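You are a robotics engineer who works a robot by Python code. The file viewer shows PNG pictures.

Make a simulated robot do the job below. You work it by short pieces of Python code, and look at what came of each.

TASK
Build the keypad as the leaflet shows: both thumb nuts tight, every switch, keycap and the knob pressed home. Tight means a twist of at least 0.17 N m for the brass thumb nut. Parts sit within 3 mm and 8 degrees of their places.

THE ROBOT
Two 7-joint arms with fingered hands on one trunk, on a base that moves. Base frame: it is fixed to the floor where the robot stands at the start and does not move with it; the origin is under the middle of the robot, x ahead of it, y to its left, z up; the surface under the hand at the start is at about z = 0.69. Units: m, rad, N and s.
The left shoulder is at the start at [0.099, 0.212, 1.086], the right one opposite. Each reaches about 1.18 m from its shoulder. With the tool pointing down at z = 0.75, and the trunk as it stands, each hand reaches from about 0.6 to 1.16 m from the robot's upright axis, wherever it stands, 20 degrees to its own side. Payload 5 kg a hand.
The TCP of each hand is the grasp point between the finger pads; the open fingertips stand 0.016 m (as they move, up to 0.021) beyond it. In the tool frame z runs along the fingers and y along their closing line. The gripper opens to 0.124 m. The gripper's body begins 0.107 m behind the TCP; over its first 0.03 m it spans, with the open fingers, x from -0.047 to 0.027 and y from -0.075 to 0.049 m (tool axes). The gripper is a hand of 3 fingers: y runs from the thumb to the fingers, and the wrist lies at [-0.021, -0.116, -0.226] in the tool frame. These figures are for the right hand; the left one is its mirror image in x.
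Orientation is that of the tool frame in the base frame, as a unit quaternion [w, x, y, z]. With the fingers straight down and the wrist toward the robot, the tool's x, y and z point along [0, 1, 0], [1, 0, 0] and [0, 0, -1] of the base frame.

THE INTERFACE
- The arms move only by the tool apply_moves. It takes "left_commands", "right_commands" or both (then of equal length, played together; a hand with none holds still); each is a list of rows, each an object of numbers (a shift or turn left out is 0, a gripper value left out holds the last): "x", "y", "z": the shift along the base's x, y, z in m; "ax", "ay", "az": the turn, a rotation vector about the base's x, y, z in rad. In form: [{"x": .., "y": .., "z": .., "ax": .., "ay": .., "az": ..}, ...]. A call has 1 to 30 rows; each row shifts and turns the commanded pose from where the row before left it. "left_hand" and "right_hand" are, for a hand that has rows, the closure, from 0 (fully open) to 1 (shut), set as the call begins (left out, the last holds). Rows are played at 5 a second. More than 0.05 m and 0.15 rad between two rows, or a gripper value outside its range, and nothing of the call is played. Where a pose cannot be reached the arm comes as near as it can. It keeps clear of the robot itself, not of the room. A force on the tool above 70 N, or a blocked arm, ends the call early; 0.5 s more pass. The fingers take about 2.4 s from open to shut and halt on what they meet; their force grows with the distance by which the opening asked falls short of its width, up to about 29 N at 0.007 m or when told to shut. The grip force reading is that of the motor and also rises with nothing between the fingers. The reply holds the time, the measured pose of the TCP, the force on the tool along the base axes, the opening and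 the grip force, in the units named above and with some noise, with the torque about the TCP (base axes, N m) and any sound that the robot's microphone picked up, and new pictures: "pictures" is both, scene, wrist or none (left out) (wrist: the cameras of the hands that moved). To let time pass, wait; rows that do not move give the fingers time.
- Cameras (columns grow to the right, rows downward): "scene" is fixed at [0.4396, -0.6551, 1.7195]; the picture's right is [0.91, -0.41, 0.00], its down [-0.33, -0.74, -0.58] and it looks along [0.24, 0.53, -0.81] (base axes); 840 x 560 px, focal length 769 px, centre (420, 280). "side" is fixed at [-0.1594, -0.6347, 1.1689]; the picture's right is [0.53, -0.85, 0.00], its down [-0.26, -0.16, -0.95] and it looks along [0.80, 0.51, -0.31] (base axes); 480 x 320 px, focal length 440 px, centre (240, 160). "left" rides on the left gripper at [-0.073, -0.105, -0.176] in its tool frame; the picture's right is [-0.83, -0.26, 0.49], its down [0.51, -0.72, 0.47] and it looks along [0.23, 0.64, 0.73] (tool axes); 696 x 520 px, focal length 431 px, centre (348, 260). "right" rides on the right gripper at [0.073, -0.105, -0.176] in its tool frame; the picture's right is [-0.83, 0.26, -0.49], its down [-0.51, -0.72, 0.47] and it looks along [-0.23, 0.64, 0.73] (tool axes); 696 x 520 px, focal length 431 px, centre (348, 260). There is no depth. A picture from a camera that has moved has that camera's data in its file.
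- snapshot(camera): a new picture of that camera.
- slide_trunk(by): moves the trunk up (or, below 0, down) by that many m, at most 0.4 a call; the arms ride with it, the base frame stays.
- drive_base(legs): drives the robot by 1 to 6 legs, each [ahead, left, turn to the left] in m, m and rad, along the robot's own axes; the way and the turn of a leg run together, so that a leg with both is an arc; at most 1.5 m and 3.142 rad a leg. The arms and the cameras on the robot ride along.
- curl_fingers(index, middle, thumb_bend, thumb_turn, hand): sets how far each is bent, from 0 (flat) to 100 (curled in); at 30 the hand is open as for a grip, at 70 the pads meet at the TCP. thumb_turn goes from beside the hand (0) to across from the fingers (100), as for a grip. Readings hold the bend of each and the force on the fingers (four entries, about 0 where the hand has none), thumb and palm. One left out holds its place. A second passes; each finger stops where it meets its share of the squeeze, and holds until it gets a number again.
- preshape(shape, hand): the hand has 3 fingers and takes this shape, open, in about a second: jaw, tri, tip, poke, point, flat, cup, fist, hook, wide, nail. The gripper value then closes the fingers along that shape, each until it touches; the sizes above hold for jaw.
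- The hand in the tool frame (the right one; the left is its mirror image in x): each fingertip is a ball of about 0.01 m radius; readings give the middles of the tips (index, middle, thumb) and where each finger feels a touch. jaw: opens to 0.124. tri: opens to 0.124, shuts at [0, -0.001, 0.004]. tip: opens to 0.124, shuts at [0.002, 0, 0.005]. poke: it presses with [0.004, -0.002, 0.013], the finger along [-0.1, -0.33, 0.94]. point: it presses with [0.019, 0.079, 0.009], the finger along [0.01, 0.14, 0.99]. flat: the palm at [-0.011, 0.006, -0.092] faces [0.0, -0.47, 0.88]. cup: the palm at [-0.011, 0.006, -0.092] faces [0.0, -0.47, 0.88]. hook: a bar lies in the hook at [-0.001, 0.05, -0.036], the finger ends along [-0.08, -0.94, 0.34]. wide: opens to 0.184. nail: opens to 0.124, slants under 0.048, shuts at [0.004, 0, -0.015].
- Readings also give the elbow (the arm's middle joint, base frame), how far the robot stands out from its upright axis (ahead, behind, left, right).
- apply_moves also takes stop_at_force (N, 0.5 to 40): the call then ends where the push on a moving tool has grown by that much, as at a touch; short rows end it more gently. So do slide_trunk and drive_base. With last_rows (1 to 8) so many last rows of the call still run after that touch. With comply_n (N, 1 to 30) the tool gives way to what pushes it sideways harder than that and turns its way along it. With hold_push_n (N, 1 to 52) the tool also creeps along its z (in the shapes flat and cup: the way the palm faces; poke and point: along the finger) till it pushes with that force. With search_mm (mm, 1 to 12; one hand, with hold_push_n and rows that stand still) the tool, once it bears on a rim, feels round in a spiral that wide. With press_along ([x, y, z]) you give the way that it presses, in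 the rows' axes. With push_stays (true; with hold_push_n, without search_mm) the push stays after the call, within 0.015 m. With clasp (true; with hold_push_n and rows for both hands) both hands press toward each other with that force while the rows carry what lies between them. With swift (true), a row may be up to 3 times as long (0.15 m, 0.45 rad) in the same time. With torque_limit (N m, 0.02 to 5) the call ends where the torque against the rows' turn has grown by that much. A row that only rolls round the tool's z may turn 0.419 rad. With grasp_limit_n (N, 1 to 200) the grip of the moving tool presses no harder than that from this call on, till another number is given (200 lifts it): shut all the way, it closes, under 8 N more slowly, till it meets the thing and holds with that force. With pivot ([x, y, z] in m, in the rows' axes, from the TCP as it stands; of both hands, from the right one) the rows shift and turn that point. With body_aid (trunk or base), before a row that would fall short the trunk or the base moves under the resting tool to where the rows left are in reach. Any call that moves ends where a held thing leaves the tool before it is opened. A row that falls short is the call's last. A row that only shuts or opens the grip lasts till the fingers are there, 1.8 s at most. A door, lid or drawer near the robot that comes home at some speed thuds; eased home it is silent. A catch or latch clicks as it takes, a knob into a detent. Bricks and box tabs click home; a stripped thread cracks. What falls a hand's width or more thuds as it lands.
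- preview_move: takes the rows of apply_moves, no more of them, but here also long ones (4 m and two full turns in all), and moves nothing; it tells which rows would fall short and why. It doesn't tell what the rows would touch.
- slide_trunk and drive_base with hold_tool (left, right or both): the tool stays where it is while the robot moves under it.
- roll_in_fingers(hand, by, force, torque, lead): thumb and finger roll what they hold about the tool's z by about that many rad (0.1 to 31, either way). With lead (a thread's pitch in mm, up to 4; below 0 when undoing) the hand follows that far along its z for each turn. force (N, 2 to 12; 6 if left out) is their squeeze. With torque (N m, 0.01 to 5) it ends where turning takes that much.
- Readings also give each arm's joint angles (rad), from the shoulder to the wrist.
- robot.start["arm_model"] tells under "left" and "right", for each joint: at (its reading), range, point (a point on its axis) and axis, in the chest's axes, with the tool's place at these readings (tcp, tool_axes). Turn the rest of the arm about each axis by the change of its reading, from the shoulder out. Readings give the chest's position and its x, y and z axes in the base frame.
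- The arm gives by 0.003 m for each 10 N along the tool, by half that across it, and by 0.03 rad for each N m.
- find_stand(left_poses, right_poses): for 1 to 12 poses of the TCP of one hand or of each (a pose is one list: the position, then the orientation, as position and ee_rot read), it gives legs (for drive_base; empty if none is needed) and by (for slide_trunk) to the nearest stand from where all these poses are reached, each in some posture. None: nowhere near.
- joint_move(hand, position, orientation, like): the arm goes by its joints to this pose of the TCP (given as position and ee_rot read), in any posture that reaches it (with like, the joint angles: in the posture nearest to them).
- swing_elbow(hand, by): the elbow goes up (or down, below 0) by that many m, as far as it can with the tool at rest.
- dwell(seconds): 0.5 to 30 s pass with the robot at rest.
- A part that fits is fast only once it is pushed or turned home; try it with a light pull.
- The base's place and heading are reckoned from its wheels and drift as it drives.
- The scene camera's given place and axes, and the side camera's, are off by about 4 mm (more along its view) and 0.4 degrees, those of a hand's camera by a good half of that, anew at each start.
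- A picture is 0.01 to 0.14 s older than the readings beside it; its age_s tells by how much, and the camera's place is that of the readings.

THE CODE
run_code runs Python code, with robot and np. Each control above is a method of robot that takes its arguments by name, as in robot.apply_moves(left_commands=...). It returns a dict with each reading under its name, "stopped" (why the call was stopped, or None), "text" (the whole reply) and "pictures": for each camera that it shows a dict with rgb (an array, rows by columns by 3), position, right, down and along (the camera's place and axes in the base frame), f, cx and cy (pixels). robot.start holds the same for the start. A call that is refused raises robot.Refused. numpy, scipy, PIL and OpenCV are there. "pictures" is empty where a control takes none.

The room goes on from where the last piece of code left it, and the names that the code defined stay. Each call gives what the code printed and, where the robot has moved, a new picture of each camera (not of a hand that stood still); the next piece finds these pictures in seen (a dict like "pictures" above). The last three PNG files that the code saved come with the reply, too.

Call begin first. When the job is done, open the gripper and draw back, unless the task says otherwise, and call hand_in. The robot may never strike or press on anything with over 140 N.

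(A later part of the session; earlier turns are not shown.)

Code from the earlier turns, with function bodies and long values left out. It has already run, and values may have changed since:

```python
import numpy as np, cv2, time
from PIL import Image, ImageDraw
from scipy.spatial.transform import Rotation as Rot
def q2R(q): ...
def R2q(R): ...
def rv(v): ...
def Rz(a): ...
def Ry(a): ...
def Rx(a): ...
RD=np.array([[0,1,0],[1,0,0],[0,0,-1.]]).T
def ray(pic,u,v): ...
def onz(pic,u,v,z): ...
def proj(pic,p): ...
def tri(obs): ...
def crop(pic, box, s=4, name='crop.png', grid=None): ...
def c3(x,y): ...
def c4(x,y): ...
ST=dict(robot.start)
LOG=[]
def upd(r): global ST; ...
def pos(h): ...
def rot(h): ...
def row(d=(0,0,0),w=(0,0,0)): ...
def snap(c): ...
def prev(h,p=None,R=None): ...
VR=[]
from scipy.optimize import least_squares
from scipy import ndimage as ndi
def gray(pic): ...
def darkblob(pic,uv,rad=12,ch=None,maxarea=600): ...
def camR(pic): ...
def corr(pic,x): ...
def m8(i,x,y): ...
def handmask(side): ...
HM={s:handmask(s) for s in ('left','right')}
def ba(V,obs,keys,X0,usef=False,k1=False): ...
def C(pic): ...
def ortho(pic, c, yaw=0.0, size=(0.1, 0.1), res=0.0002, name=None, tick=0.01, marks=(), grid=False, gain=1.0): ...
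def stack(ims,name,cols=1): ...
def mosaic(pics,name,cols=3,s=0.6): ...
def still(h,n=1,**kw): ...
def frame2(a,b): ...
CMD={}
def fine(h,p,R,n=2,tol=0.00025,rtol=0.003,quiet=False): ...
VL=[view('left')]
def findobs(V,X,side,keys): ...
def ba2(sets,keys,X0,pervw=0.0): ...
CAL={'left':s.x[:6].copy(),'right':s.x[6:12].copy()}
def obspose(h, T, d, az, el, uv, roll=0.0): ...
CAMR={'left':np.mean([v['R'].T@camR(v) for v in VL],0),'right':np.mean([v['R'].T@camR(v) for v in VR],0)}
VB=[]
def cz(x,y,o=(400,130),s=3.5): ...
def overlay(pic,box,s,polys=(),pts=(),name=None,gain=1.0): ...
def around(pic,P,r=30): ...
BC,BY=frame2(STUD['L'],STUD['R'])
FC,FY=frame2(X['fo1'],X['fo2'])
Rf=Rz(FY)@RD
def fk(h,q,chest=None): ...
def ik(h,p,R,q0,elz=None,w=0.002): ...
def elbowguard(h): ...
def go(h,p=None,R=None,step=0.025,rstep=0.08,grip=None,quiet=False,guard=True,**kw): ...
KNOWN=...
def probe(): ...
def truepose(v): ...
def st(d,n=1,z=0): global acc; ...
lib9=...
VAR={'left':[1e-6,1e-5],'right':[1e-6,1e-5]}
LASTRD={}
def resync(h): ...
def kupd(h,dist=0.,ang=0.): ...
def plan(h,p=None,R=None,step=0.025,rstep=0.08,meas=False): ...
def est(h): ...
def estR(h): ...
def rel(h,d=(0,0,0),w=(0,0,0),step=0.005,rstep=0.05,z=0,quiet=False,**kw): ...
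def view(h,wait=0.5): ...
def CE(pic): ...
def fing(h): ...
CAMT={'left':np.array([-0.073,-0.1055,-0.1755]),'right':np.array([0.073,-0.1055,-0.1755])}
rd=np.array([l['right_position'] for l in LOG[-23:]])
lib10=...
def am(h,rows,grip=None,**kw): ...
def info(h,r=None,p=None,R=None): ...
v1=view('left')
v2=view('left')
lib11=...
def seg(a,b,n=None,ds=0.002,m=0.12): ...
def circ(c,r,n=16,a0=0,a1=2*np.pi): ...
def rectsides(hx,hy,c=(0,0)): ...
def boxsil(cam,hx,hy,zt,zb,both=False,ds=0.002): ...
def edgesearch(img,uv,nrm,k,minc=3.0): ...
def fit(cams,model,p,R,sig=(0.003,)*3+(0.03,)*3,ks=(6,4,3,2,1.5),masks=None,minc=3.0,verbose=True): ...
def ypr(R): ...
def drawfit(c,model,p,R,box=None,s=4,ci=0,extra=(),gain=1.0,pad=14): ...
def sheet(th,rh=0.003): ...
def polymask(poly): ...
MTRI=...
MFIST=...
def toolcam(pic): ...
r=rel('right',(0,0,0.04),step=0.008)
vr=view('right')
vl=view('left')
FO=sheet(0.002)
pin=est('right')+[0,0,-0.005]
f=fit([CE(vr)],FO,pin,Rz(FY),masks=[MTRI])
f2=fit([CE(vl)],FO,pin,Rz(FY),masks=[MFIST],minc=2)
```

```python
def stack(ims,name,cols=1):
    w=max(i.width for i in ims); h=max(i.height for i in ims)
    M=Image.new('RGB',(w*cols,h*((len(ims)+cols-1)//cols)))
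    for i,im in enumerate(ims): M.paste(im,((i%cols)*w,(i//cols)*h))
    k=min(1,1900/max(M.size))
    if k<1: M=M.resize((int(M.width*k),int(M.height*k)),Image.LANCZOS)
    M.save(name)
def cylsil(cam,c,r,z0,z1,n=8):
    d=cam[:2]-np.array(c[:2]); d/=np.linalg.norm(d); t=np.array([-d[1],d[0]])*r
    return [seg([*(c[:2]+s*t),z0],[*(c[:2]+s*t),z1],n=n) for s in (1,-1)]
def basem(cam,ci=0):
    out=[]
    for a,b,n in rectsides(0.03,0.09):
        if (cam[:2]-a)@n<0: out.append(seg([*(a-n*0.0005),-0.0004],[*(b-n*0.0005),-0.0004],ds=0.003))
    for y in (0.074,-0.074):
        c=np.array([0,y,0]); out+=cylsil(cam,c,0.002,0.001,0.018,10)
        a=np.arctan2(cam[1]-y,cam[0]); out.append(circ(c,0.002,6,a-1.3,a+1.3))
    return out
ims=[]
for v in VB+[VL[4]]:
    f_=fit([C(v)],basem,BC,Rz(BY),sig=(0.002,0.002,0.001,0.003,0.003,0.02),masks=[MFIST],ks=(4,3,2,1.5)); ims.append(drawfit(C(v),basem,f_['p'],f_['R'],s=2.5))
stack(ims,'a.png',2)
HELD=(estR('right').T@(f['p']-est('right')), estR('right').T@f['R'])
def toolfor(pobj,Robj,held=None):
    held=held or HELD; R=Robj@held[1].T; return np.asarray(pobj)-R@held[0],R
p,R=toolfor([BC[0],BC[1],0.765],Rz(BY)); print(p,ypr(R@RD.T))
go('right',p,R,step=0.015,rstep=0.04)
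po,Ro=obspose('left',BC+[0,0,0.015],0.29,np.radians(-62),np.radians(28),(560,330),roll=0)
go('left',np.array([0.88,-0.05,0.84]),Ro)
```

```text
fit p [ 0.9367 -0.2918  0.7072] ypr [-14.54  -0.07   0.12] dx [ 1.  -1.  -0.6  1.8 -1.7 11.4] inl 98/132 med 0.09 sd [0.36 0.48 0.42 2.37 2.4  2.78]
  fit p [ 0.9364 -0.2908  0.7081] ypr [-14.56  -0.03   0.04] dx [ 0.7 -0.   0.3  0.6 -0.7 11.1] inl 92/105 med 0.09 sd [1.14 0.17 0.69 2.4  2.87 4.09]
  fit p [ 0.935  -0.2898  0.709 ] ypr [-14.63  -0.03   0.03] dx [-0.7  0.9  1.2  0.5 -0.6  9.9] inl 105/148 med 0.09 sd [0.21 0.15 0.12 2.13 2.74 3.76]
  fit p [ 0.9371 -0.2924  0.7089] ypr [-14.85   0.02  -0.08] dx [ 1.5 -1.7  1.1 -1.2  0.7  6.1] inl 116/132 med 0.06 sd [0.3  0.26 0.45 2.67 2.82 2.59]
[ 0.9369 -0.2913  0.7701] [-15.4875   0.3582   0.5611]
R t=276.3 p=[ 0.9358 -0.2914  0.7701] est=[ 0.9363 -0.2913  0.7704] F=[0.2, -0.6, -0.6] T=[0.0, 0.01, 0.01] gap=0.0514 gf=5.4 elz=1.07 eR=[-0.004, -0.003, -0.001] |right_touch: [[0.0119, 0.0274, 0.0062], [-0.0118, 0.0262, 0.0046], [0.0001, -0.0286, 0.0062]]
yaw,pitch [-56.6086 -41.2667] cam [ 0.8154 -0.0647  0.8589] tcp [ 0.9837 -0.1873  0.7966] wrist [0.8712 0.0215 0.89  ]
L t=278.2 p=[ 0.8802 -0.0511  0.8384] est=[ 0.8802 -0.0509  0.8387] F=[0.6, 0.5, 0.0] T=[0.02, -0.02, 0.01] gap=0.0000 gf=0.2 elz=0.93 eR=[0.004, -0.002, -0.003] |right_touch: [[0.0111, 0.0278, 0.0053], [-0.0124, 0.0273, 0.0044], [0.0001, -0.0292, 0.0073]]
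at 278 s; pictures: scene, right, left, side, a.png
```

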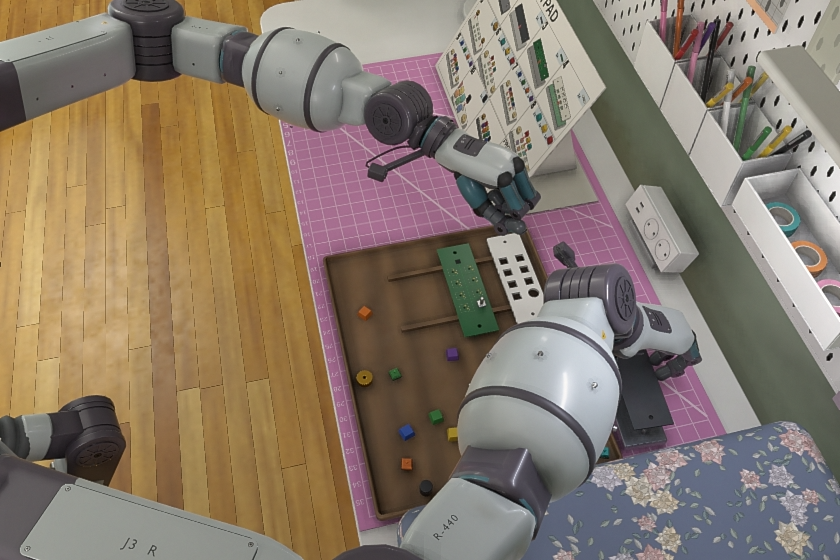

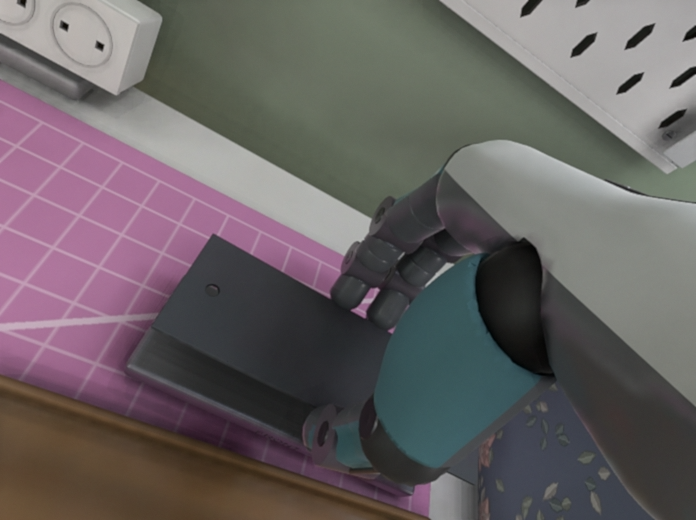

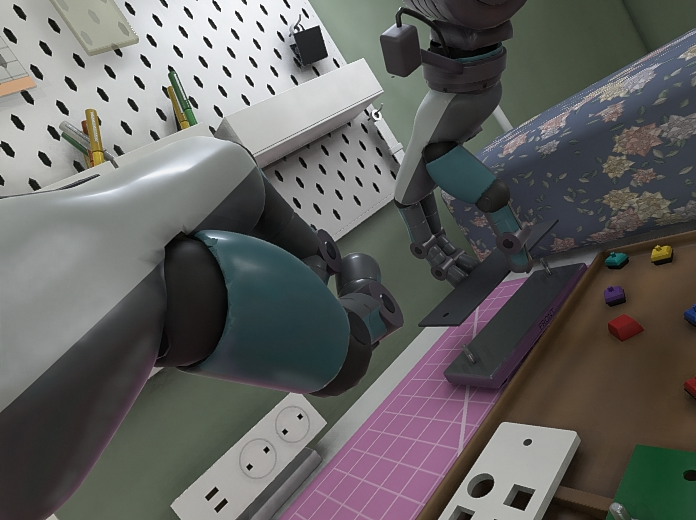

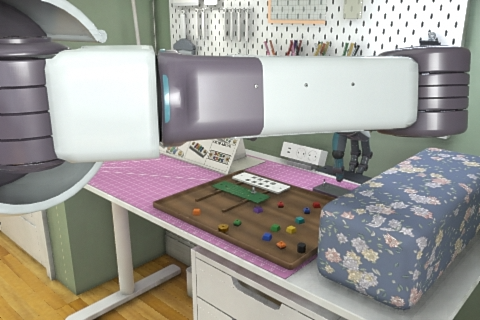

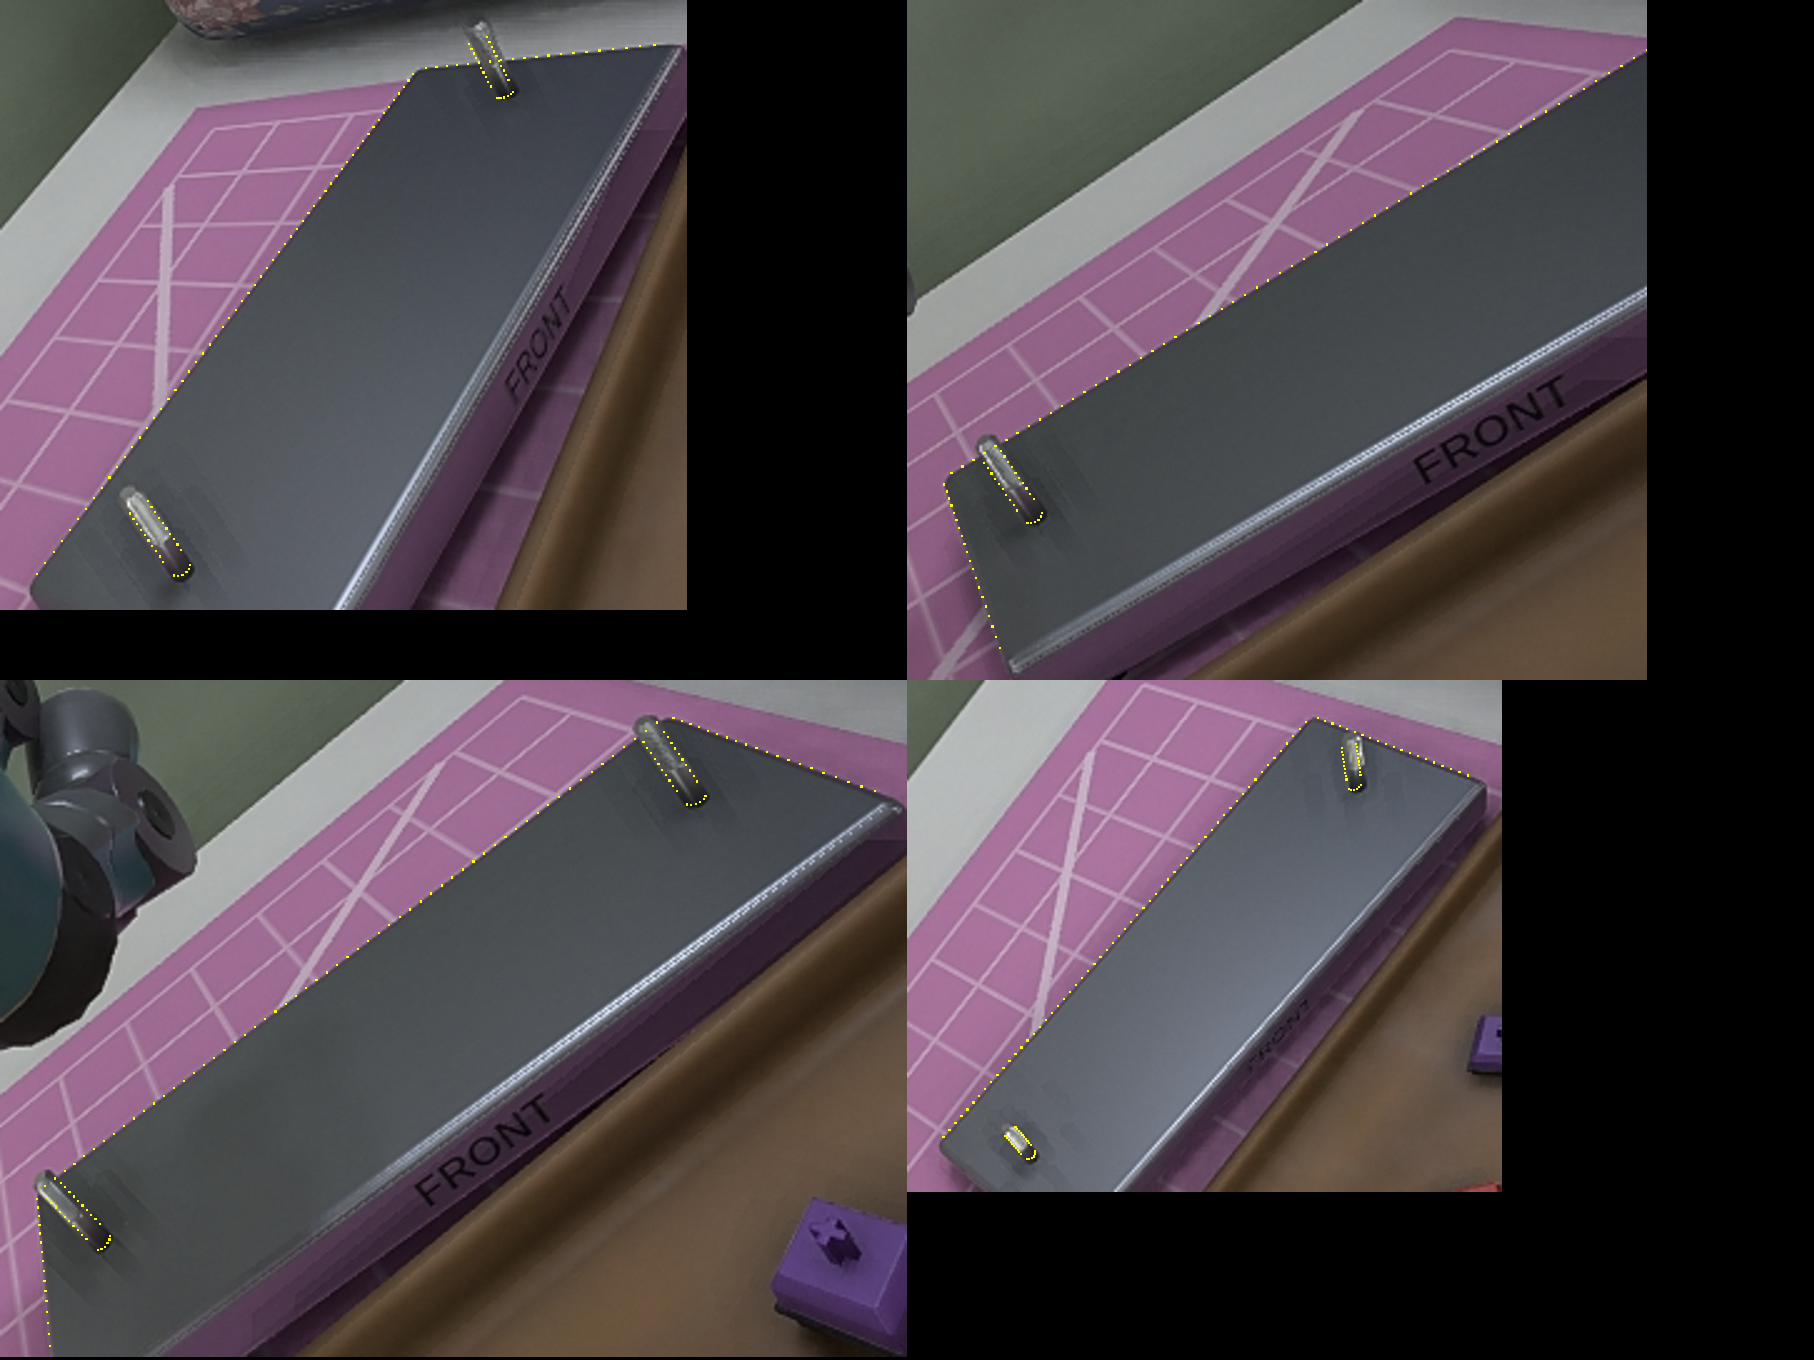

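```python
def basem(cam,ci=0,z0=0.001,far=True):
    out=[]
    if far:
      for a,b,n in rectsides(0.03,0.09):
        if (cam[:2]-a)@n<0: out.append(seg([*(a-n*0.0005),-0.0004],[*(b-n*0.0005),-0.0004],ds=0.003))
    for y in (0.074,-0.074):
        c=np.array([0,y,0]); out+=cylsil(cam,c,0.0025,z0,0.017,12)
        a=np.arctan2(cam[1]-y,cam[0]); out.append(circ(c+[0,0,z0-0.001],0.0025,8,a-1.3,a+1.3))
    return out
fs=[]
for v in VB+[VL[4],VL[5],VL[3]]:
    fs.append(fit([C(v)],basem,BC,Rz(BY+0.01),sig=(0.002,0.002,0.001,0.002,0.002,0.02),masks=[MFIST],ks=(4,3,2,1.5)))
BC=np.mean([f_['p'] for f_ in fs],0); BY=np.radians(np.median([ypr(f_['R'])[0] for f_ in fs])); print(BC,np.degrees(BY))
p,R=toolfor([BC[0],BC[1],0.736],Rz(BY))
go('right',p,R,step=0.006,rstep=0.02)
go('left',po,Ro,step=0.015)
vr=view('right'); vl=view('left')
def heldpose(h='right',held=None):
    held=held or HELD; return est(h)+estR(h)@held[0], estR(h)@held[1]
fr=fit([CE(vr)],FO,*heldpose(),masks=[MTRI],ks=(3,2,1.5),minc=2)
fb=fit([CE(vl)],basem,BC,Rz(BY),sig=(0.002,0.002,0.001,0.002,0.002,0.005),masks=[MFIST],ks=(4,3,2,1.5))
ff=fit([CE(vl)],FO,*heldpose(),sig=(0.002,0.002,0.001,0.01,0.01,0.01),masks=[MFIST],ks=(4,3,2,1.5),minc=2)
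bx=(420,200,660,440)
stack([drawfit(CE(vl),basem,fb['p'],fb['R'],bx,4,gain=1.6),drawfit(CE(vl),FO,ff['p'],ff['R'],bx,4,gain=1.6)],'a.png',2)
```

```text
fit p [ 0.9357 -0.2907  0.7083] ypr [-14.71  -0.06   0.02] dx [ 0.   0.1  0.5  0.1 -1.  -1.5] inl 103/144 med 0.21 sd [0.31 0.43 0.37 1.84 1.9  2.47]
  fit p [ 0.9364 -0.2907  0.7081] ypr [-14.59  -0.02   0.02] dx [ 0.8  0.   0.3  0.2 -0.4  0.5] inl 85/111 med 0.12 sd [1.18 0.17 0.72 1.82 1.95 3.39]
  fit p [ 0.9349 -0.2899  0.709 ] ypr [-14.64  -0.04   0.05] dx [-0.7  0.9  1.2  0.7 -0.9 -0.4] inl 143/160 med 0.10 sd [0.15 0.11 0.1  1.63 1.82 3.06]
  fit p [ 0.9372 -0.2929  0.7085] ypr [-14.83  -0.02   0.  ] dx [ 1.6 -2.2  0.7 -0.  -0.3 -3.7] inl 107/144 med 0.09 sd [0.27 0.27 0.41 1.9  1.95 2.26]
  fit p [ 0.9374 -0.2935  0.7083] ypr [-14.69  -0.     0.01] dx [ 1.7 -2.7  0.5  0.1 -0.1 -1.1] inl 77/93 med 0.08 sd [0.62 0.4  0.91 1.95 1.99 3.33]
  fit p [ 0.938  -0.2915  0.7092] ypr [-14.63  -0.02  -0.02] dx [ 2.3 -0.8  1.4 -0.5 -0.3 -0.1] inl 121/140 med 0.17 sd [0.58 0.51 0.51 1.85 1.94 3.7 ]
[ 0.9366 -0.2915  0.7086] -14.663693783204414
R t=279.5 p=[ 0.9363 -0.2912  0.7414] est=[ 0.9372 -0.2917  0.7412] F=[0.6, 0.4, -0.8] T=[0.01, -0.03, -0.02] gap=0.0502 gf=6.2 elz=1.06 eR=[0.003, -0.005, 0.0] |right_touch: [[0.0116, 0.0271, 0.0066], [-0.0115, 0.0274, 0.006], [-0.0009, -0.0288, 0.0071]]
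L t=282.4 p=[ 0.9829 -0.187   0.7948] est=[ 0.9831 -0.1871  0.7952] F=[-0.3, -0.3, 0.5] T=[0.01, -0.02, -0.02] gap=0.0000 gf=0.0 elz=0.89 eR=[-0.005, 0.007, -0.001] |right_touch: [[0.0131, 0.0272, 0.0063], [-0.0123, 0.0265, 0.006], [-0.0002, -0.0287, 0.007]]
  fit p [ 0.9353 -0.2906  0.7375] ypr [-14.97   1.64   0.49] dx [-0.6  0.6  1.3 14.1 28.3 -5.4] inl 107/138 med 0.16 sd [ 0.33  0.09  0.56 10.2   7.98  3.7 ]
  fit p [ 0.9377 -0.292   0.7079] ypr [-14.54   0.     0.03] dx [ 1.1 -0.4 -0.7  0.4 -0.1  2.1] inl 24/144 med 0.73 sd [0.42 0.64 0.46 1.78 1.94 3.16]
  fit p [ 0.9355 -0.2907  0.7357] ypr [-14.    -1.05  -0.13] dx [ -0.5   0.4  -0.5  -8.3 -14.4  11.6] inl 116/272 med 0.49 sd [0.46 0.62 0.42 2.8  3.08 3.23]
at 283 s; pictures: scene, right, left, side, a.png
```

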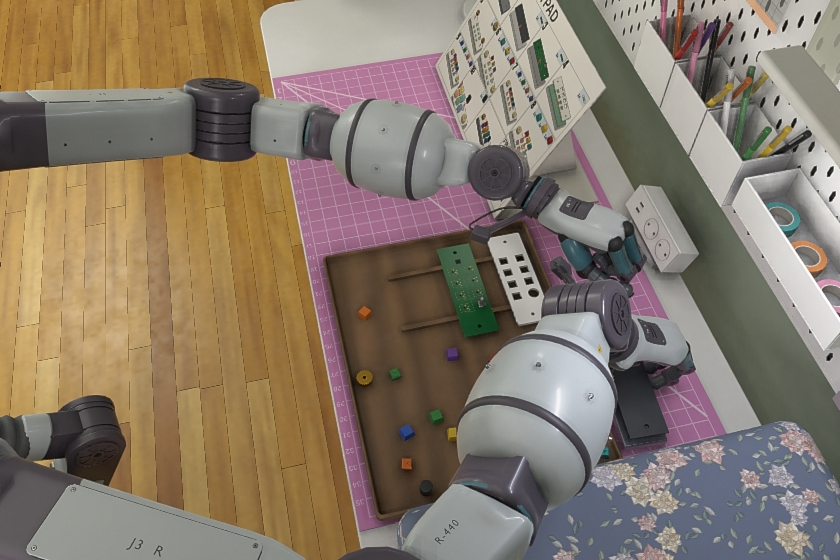

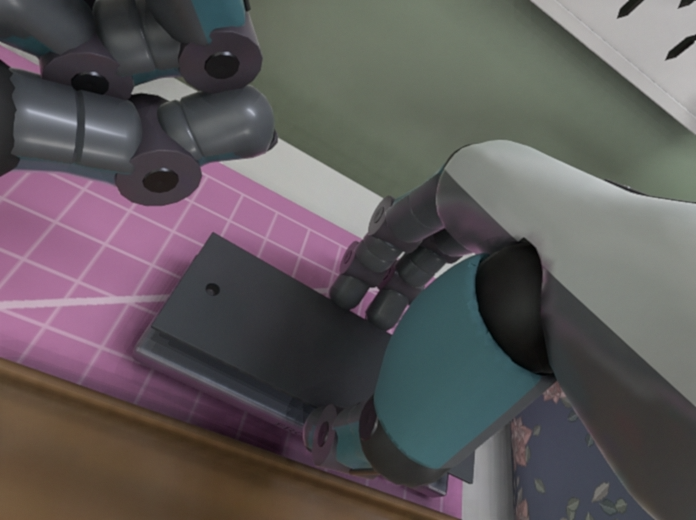

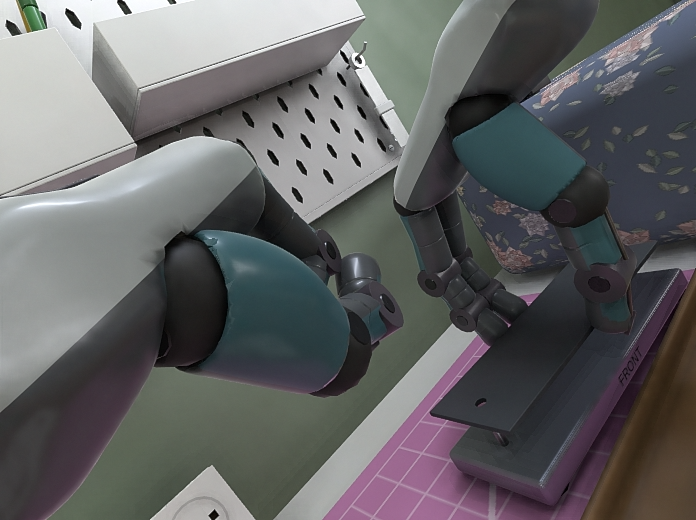

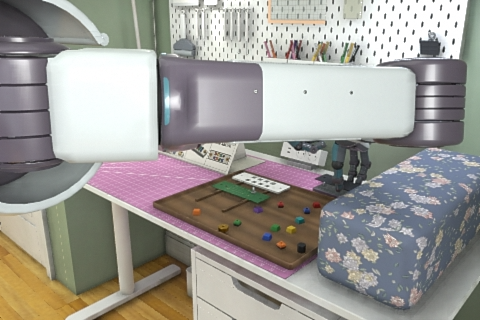

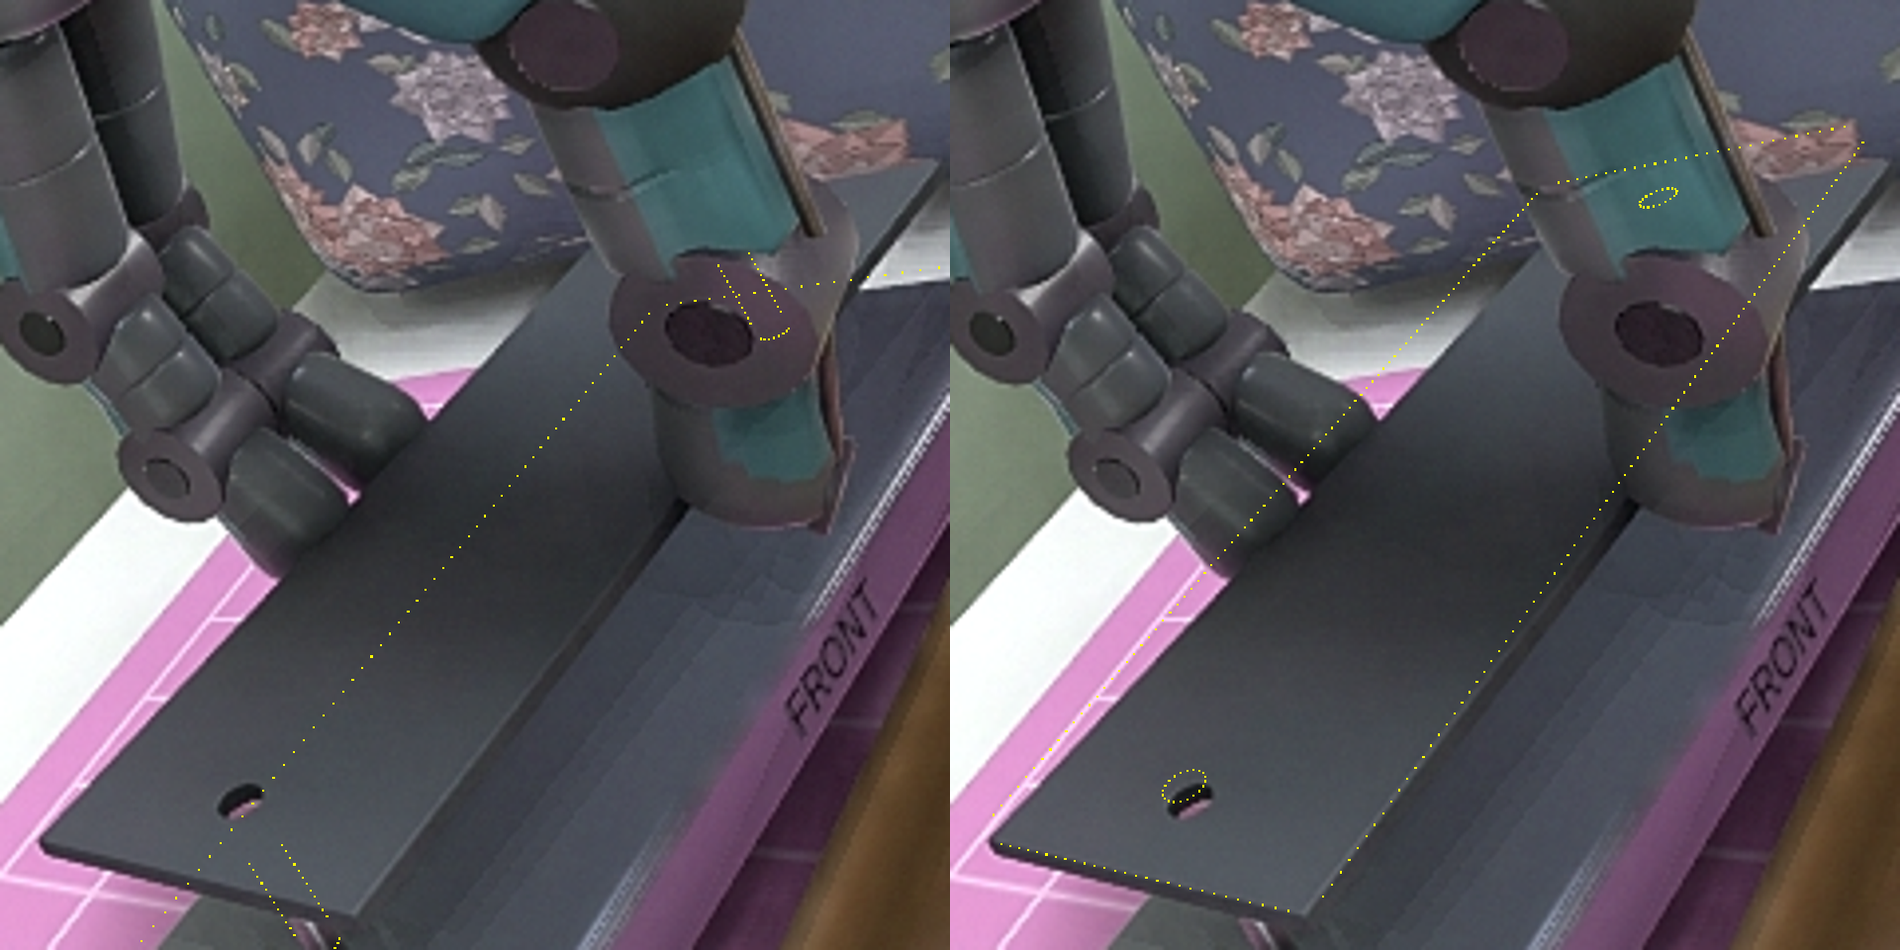

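```python
MY=np.radians(-10.6); MO=np.array([1.0194,-0.4044,0.6915])
cm=MO+Rz(MY)@np.array([-0.05,0.15,0])
stack([ortho(C(v),cm,MY,(0.36,0.16),0.0003,tick=0.02) for v in (VL[4],VB[0],VR[6])],'a.png')
crop(vl,(400,200,696,520),4,'b.png')
```

```text
at 283 s; pictures: a.png, b.png
```

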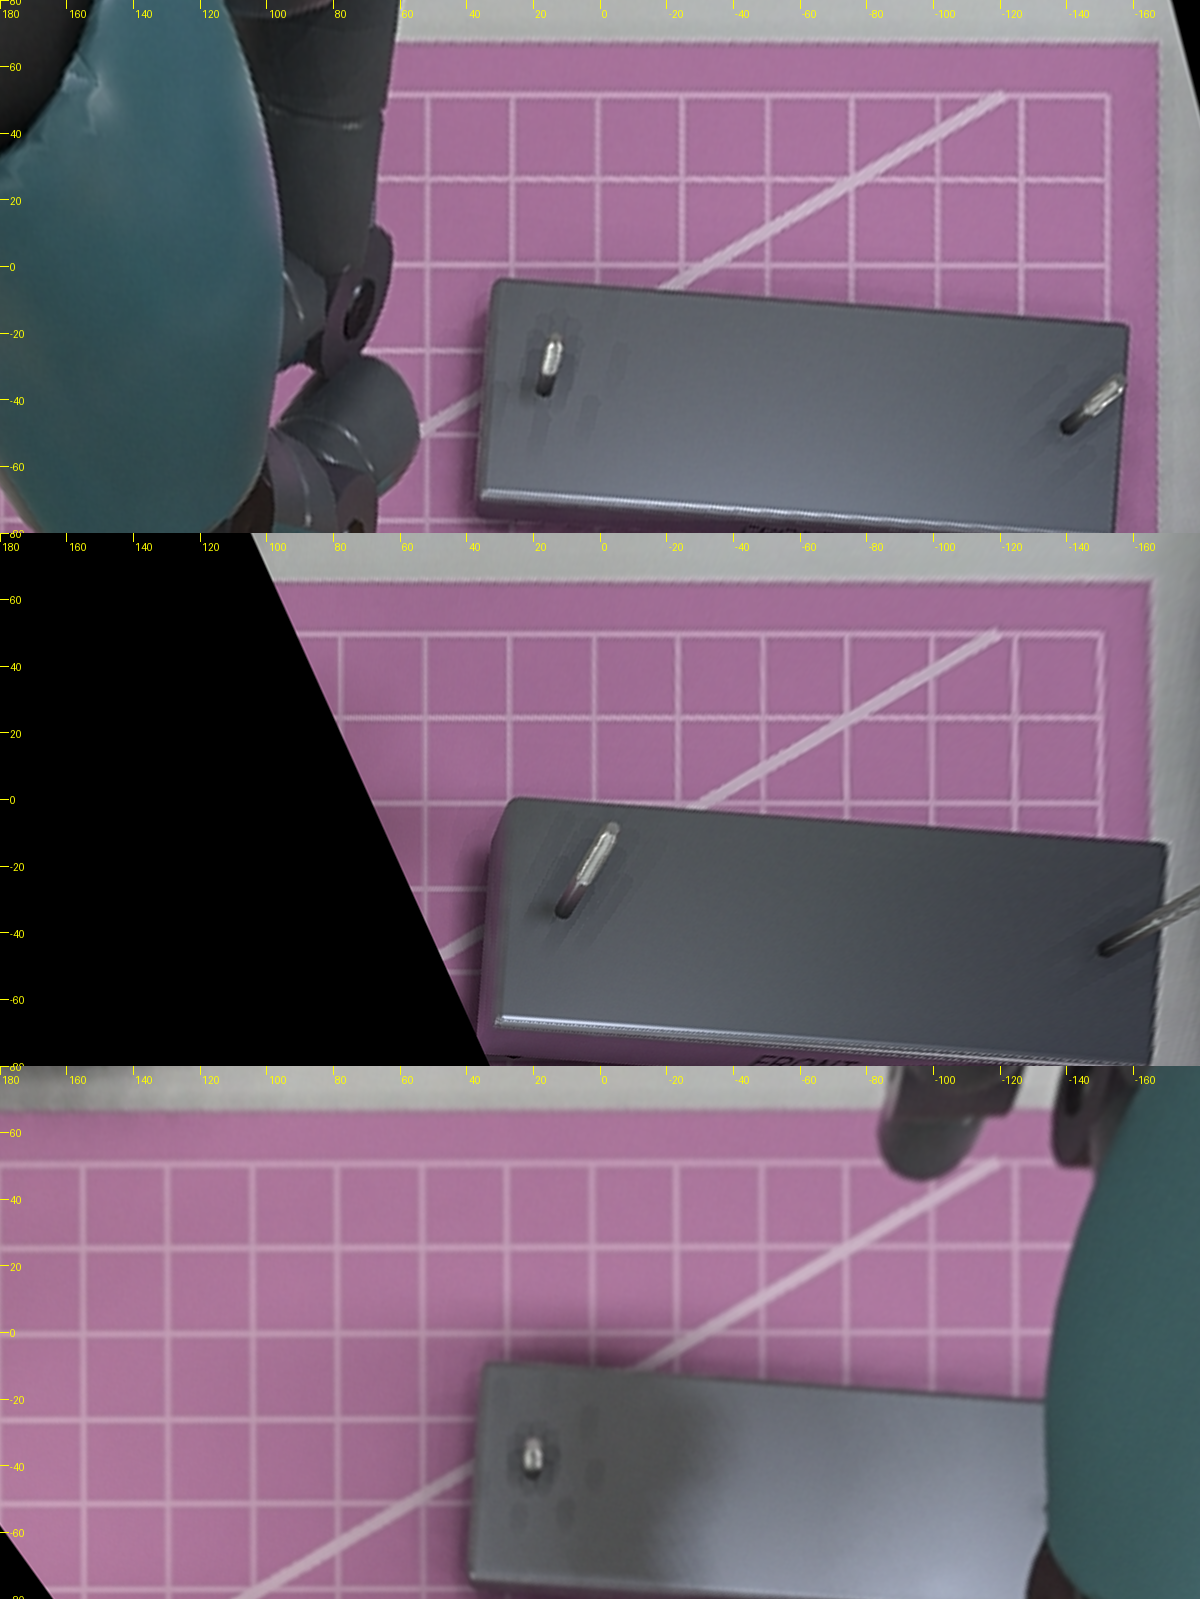

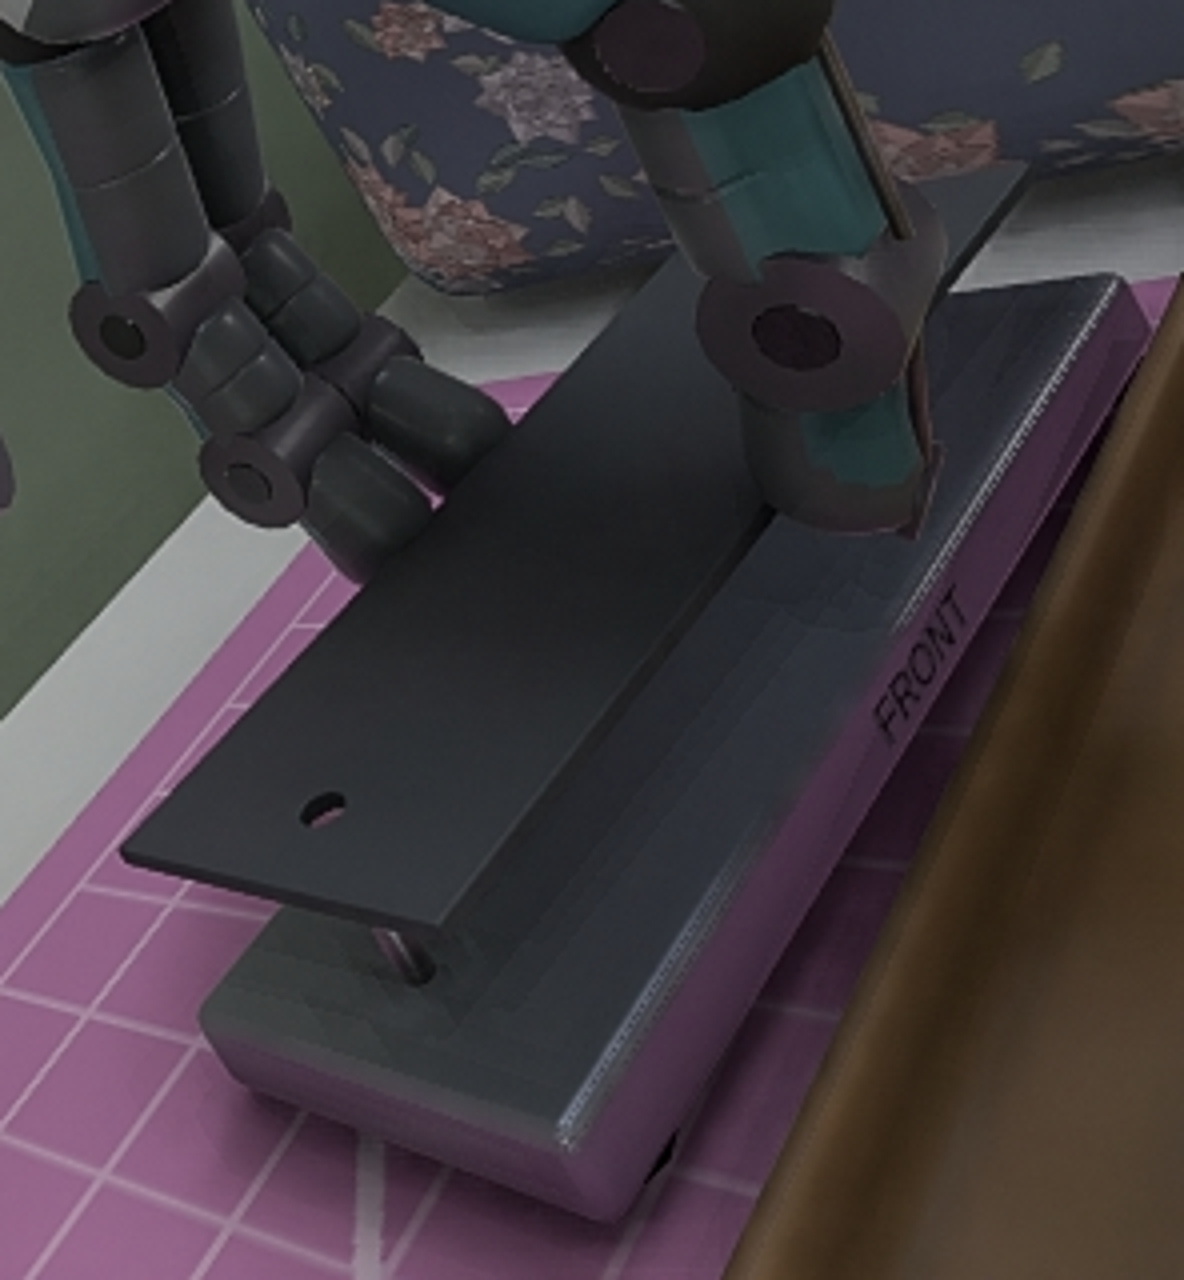

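```python
lib12=r'''
def matpts():
    out=[]; g=0.0254
    for i in range(0,17):
        for j in range(0,24):
            for t in (0.25,0.5,0.75):
                out.append([-i*g,(j+t)*g,0,0,1,0]); 
                if i<16: out.append([-(i+t)*g,j*g,0,1,0,0])
    return np.array(out)
MATP=matpts()
def matfit(c,mo,my,sig=(0.0012,)*3+(0.003,)*3,ks=(6,3,2),verbose=True):
    # corrects the camera so that the mat's grid fits; the correction turns about the camera
    img=np.asarray(c['rgb']).astype(np.float32); x=np.zeros(6); sig=np.array(sig)
    Pw=MATP[:,:3]@Rz(my).T+mo; Tw=MATP[:,3:]@Rz(my).T
    def mk(x):
        q=dict(c); Rr=rv(x[3:]); q['position']=c['position']+x[:3]
        for k in ('right','down','along'): q[k]=Rr@c[k]
        return q
    H,W=img.shape[:2]; front=(Pw-c['position'])@c['along']>0.05; Pw=Pw[front]; Tw=Tw[front]
    for k in ks:
        q=mk(x); uv=proj(q,Pw); t=proj(q,Pw+1e-4*Tw)-uv; t/=np.linalg.norm(t,axis=1)[:,None]; n=np.stack([-t[:,1],t[:,0]],1)
        ok=(uv[:,0]>8)&(uv[:,0]<W-9)&(uv[:,1]>8)&(uv[:,1]<H-9); P=Pw[ok]; uv=uv[ok]; n=n[ok]; t=t[ok]
        s=np.arange(-k-3,k+3.01,0.25); prof=0
        for o in (-1.5,-0.5,0.5,1.5):
            Q=(uv[:,None]+s[None,:,None]*n[:,None]+o*t[:,None]).astype(np.float32); prof=prof+cv2.remap(img,Q[...,0],Q[...,1],cv2.INTER_LINEAR)/4
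        pink=((prof[...,0]>prof[...,1]*1.08)&(prof[...,2]>prof[...,1]*1.05)&(prof[...,0]>50)).all(1)
        g=-ndi.gaussian_filter1d(prof[...,1],5,axis=1,order=2,mode='nearest')*16; g[:,np.abs(s)>k]=-1e3
        j=np.clip(g.argmax(1),1,len(s)-2); i=np.arange(len(uv)); a,b,cc=g[i,j-1],g[i,j],g[i,j+1]
        good=pink&(b>1.5)&(a>-100)&(cc>-100); off=s[j]+0.25*np.clip(0.5*(a-cc)/np.minimum(a-2*b+cc,-1e-9),-1,1)
        P=P[good]; tq=(uv+off[:,None]*n)[good]; n=n[good]
        if len(P)<8:
            if verbose: print('  mat: too few')
            return c
        res=lambda x:((proj(mk(x),P)-tq)*n).sum(1); sc=max(0.3,0.2*k)
        for it in range(8):
            r0=res(x); J=np.stack([(res(x+np.eye(6)[i]*1e-5)-r0)/1e-5 for i in range(6)],1); w=1/(1+(r0/sc)**2)/0.5**2
            A=J.T@(J*w[:,None])+np.diag(1/sig**2); x=x-np.linalg.solve(A,J.T@(w*r0)+x/sig**2)
    q=mk(x); q['x']=x; q['n']=len(P); q['ctr']=P.mean(0)
    if verbose: print('  mat x',np.round(x*1000,1),'n',len(P),'med %.2f'%np.median(np.abs(res(x))),'sd',np.round(np.sqrt(np.diag(np.linalg.inv(A)))*1000,2))
    return q
def CM(pic,**kw): return matfit(C(pic),MO,MY,**kw)
'''
open('lib12.py','w').write(lib12); exec(lib12)
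allv=[v for v in VR+VL+VB]
for it in range(2):
    D=[];Wv=[]
    for v in allv:
        c=C(v); q=matfit(c,MO,MY,verbose=False)
        if 'x' in q and q['n']>100:
            x=q['x']; d=x[:3]+np.cross(x[3:],np.array([0.95,-0.2,0.6915])-c['position']); D.append(np.r_[d,x[3:]]*1000)
    D=np.array(D); print(len(D),D.mean(0),D.std(0))
    dm=D.mean(0)/1000
    MO=MO-(dm[:3]+np.cross([0,0,dm[5]],MO-np.array([0.95,-0.2,0.6915]))); MY-=dm[5]; print(MO,np.degrees(MY))
fs=[]
for v in VB+[VL[4],VL[5],VL[3],VR[6],VR[8]]:
    fs.append(fit([CM(v)],basem,BC,Rz(BY),sig=(0.002,0.002,0.001,0.001,0.001,0.02),masks=[MFIST if v['hand']=='left' else HM['right']],ks=(4,3,2,1.5)))
cr=CM(vr); cl=CM(vl)
```

```text
22 [-0.6342  0.554  -0.6284  1.041   1.849  -1.0093] [0.6046 0.8509 0.7818 0.9726 1.0884 1.1604]
[ 1.0202 -0.4049  0.6921] -10.542171034056349
22 [-0.0252  0.0274 -0.0142  0.7745  1.3989 -0.3487] [0.6215 0.8418 0.7811 0.9996 1.1153 1.2186]
[ 1.0203 -0.4049  0.6921] -10.52219350400692
  mat x [ 0.6  0.2  1.3 -0.3  1.3  0.5] n 142 med 0.12 sd [0.41 0.24 0.34 0.81 1.29 0.95]
  fit p [ 0.9363 -0.2907  0.7093] ypr [-14.69  -0.02   0.  ] dx [-0.3  0.8  0.7 -0.1 -0.3 -0.5] inl 110/144 med 0.22 sd [0.26 0.36 0.31 0.98 0.99 1.91]
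  mat x [0.4 0.2 1.3 0.2 2.1 0.4] n 228 med 0.10 sd [0.16 0.25 0.28 0.49 0.97 0.75]
  fit p [ 0.9371 -0.2905  0.7086] ypr [-14.56  -0.     0.  ] dx [ 0.5  1.1  0.   0.  -0.1  1.9] inl 86/111 med 0.11 sd [1.17 0.16 0.72 0.97 0.99 2.52]
  mat x [ 1.  -0.3 -0.2 -2.2 -0.1 -2.9] n 145 med 0.09 sd [0.33 0.27 0.44 0.63 1.57 0.77]
  fit p [ 0.9358 -0.2911  0.709 ] ypr [-14.7   -0.01   0.  ] dx [-0.8  0.5  0.4  0.  -0.2 -0.7] inl 140/160 med 0.09 sd [0.15 0.09 0.1  0.94 0.98 2.28]
  mat x [ 0.4 -0.2  0.   1.2  1.3  3. ] n 298 med 0.12 sd [0.35 0.29 0.26 0.56 1.13 0.46]
  fit p [ 0.937  -0.2912  0.7094] ypr [-14.69  -0.    -0.  ] dx [ 0.4  0.4  0.9 -0.1 -0.1 -0.5] inl 106/144 med 0.11 sd [0.27 0.32 0.43 0.99 0.99 1.94]
  mat x [ 1.2 -0.4 -0.9  1.4  1.2  1.6] n 252 med 0.12 sd [0.44 0.38 0.33 0.72 1.36 0.61]
  fit p [ 0.9372 -0.2925  0.7088] ypr [-14.67  -0.     0.  ] dx [ 0.6 -0.9  0.2  0.  -0.  -0.2] inl 74/93 med 0.06 sd [0.62 0.4  0.92 0.99 1.   3.16]
  mat x [ 0.7 -1.3 -0.6  1.5  2.  -0.8] n 208 med 0.11 sd [0.39 0.49 0.5  0.68 1.33 0.82]
  fit p [ 0.9368 -0.2916  0.7087] ypr [-14.71  -0.01   0.  ] dx [ 0.2 -0.   0.1  0.  -0.1 -0.7] inl 118/139 med 0.19 sd [0.55 0.53 0.5  0.98 0.99 3.2 ]
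  mat x [ 0.9 -0.5  0.1  0.4  1.6 -1.3] n 355 med 0.10 sd [0.46 0.35 0.26 0.85 1.33 0.44]
  fit p [ 0.9365 -0.2912  0.7082] ypr [-14.77   0.    -0.  ] dx [-0.1  0.4 -0.3 -0.   0.  -1.9] inl 71/101 med 0.16 sd [0.41 0.15 0.95 1.   1.   2.85]
  mat x [ 0.1  0.3  0.9  0.9 -0.9  0.2] n 262 med 0.09 sd [0.35 0.44 0.44 0.8  1.18 0.72]
  fit p [ 0.9357 -0.2907  0.7101] ypr [-14.57   0.    -0.  ] dx [-0.9  0.8  1.6 -0.1  0.   1.7] inl 123/164 med 0.23 sd [0.39 0.22 0.41 0.99 0.99 2.47]
  mat x [ 1.5 -1.  -0.9  0.5  0.3 -0.1] n 128 med 0.19 sd [0.35 0.36 0.29 1.28 1.56 0.76]
  mat x [ 0.8  0.5  0.   1.3 -0.1  0.1] n 62 med 0.09 sd [0.48 0.52 0.59 1.44 1.61 1.49]
at 283 s; pictures: none, as the robot has not moved
```

```python
BC=np.array([0.9365,-0.2911,0.7090]); BY=np.radians(-14.69)
def pnp(obs,p,R,sig=(0.01,)*3+(0.1,)*3):
    sig=np.array(sig)
    def res(x):
        return np.r_[np.concatenate([proj(c,p+x[:3]+rv(x[3:])@R@np.array(P))-uv for c,P,uv in obs]),0.5*x/sig]
    s=least_squares(res,np.zeros(6),x_scale=1e-3); print('  pnp res',np.round(s.fun[:-6],1))
    return p+s.x[:3],rv(s.x[3:])@R
z4=lambda x,y:cz(x,y,(400,200),4)
b=darkblob(cr,(212,290),12); print(b)
p,R=pnp([(cl,(0.028,0.088,0),z4(120,850)),(cl,(-0.028,0.088,0),z4(440,925)),(cl,(-0.028,-0.088,0),z4(1030,168)),(cl,(0,0.074,0),z4(323,808)),(cr,(0,0.074,0),b[:2]),(cr,(0.028,0.088,0),(213,233)),(cr,(-0.028,-0.088,-0.002),(473,483))],*heldpose())
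print(p,ypr(R))
ff=fit([cr,cl],FO,p,R,masks=[MTRI,MFIST],ks=(2,1.5),minc=2)
bx=(420,220,696,510)
stack([drawfit(cr,FO,ff['p'],ff['R'],s=2.7,gain=1.6),drawfit(cl,FO,ff['p'],ff['R'],bx,3.3,gain=1.6,extra=[np.vstack(basem(Rz(BY).T@(cl['position']-BC)))[:,:3]@Rz(BY).T+BC])],'a.png',2)
print(heldpose()[0],ypr(heldpose()[1]))
```

```text
[213.0378 288.2105 111.611 ]
  pnp res [ 0.1  0.1 -0.2 -0.2 -0.6 -2.1  0.6  0.3  0.6  1.2  0.2 -0.9 -2.2 -0.2]
[ 0.9366 -0.2919  0.7327] [-14.307   -0.306    1.4176]
  fit p [ 0.9361 -0.291   0.733 ] ypr [-14.62  -1.09   1.43] dx [ -0.5   0.9   0.3  -3.2 -13.3  -5.5] inl 289/408 med 0.18 sd [0.1  0.09 0.09 1.17 1.73 1.44]
[ 0.9359 -0.2912  0.7361] [-14.6621  -0.1305   0.1239]
at 283 s; pictures: a.png
```

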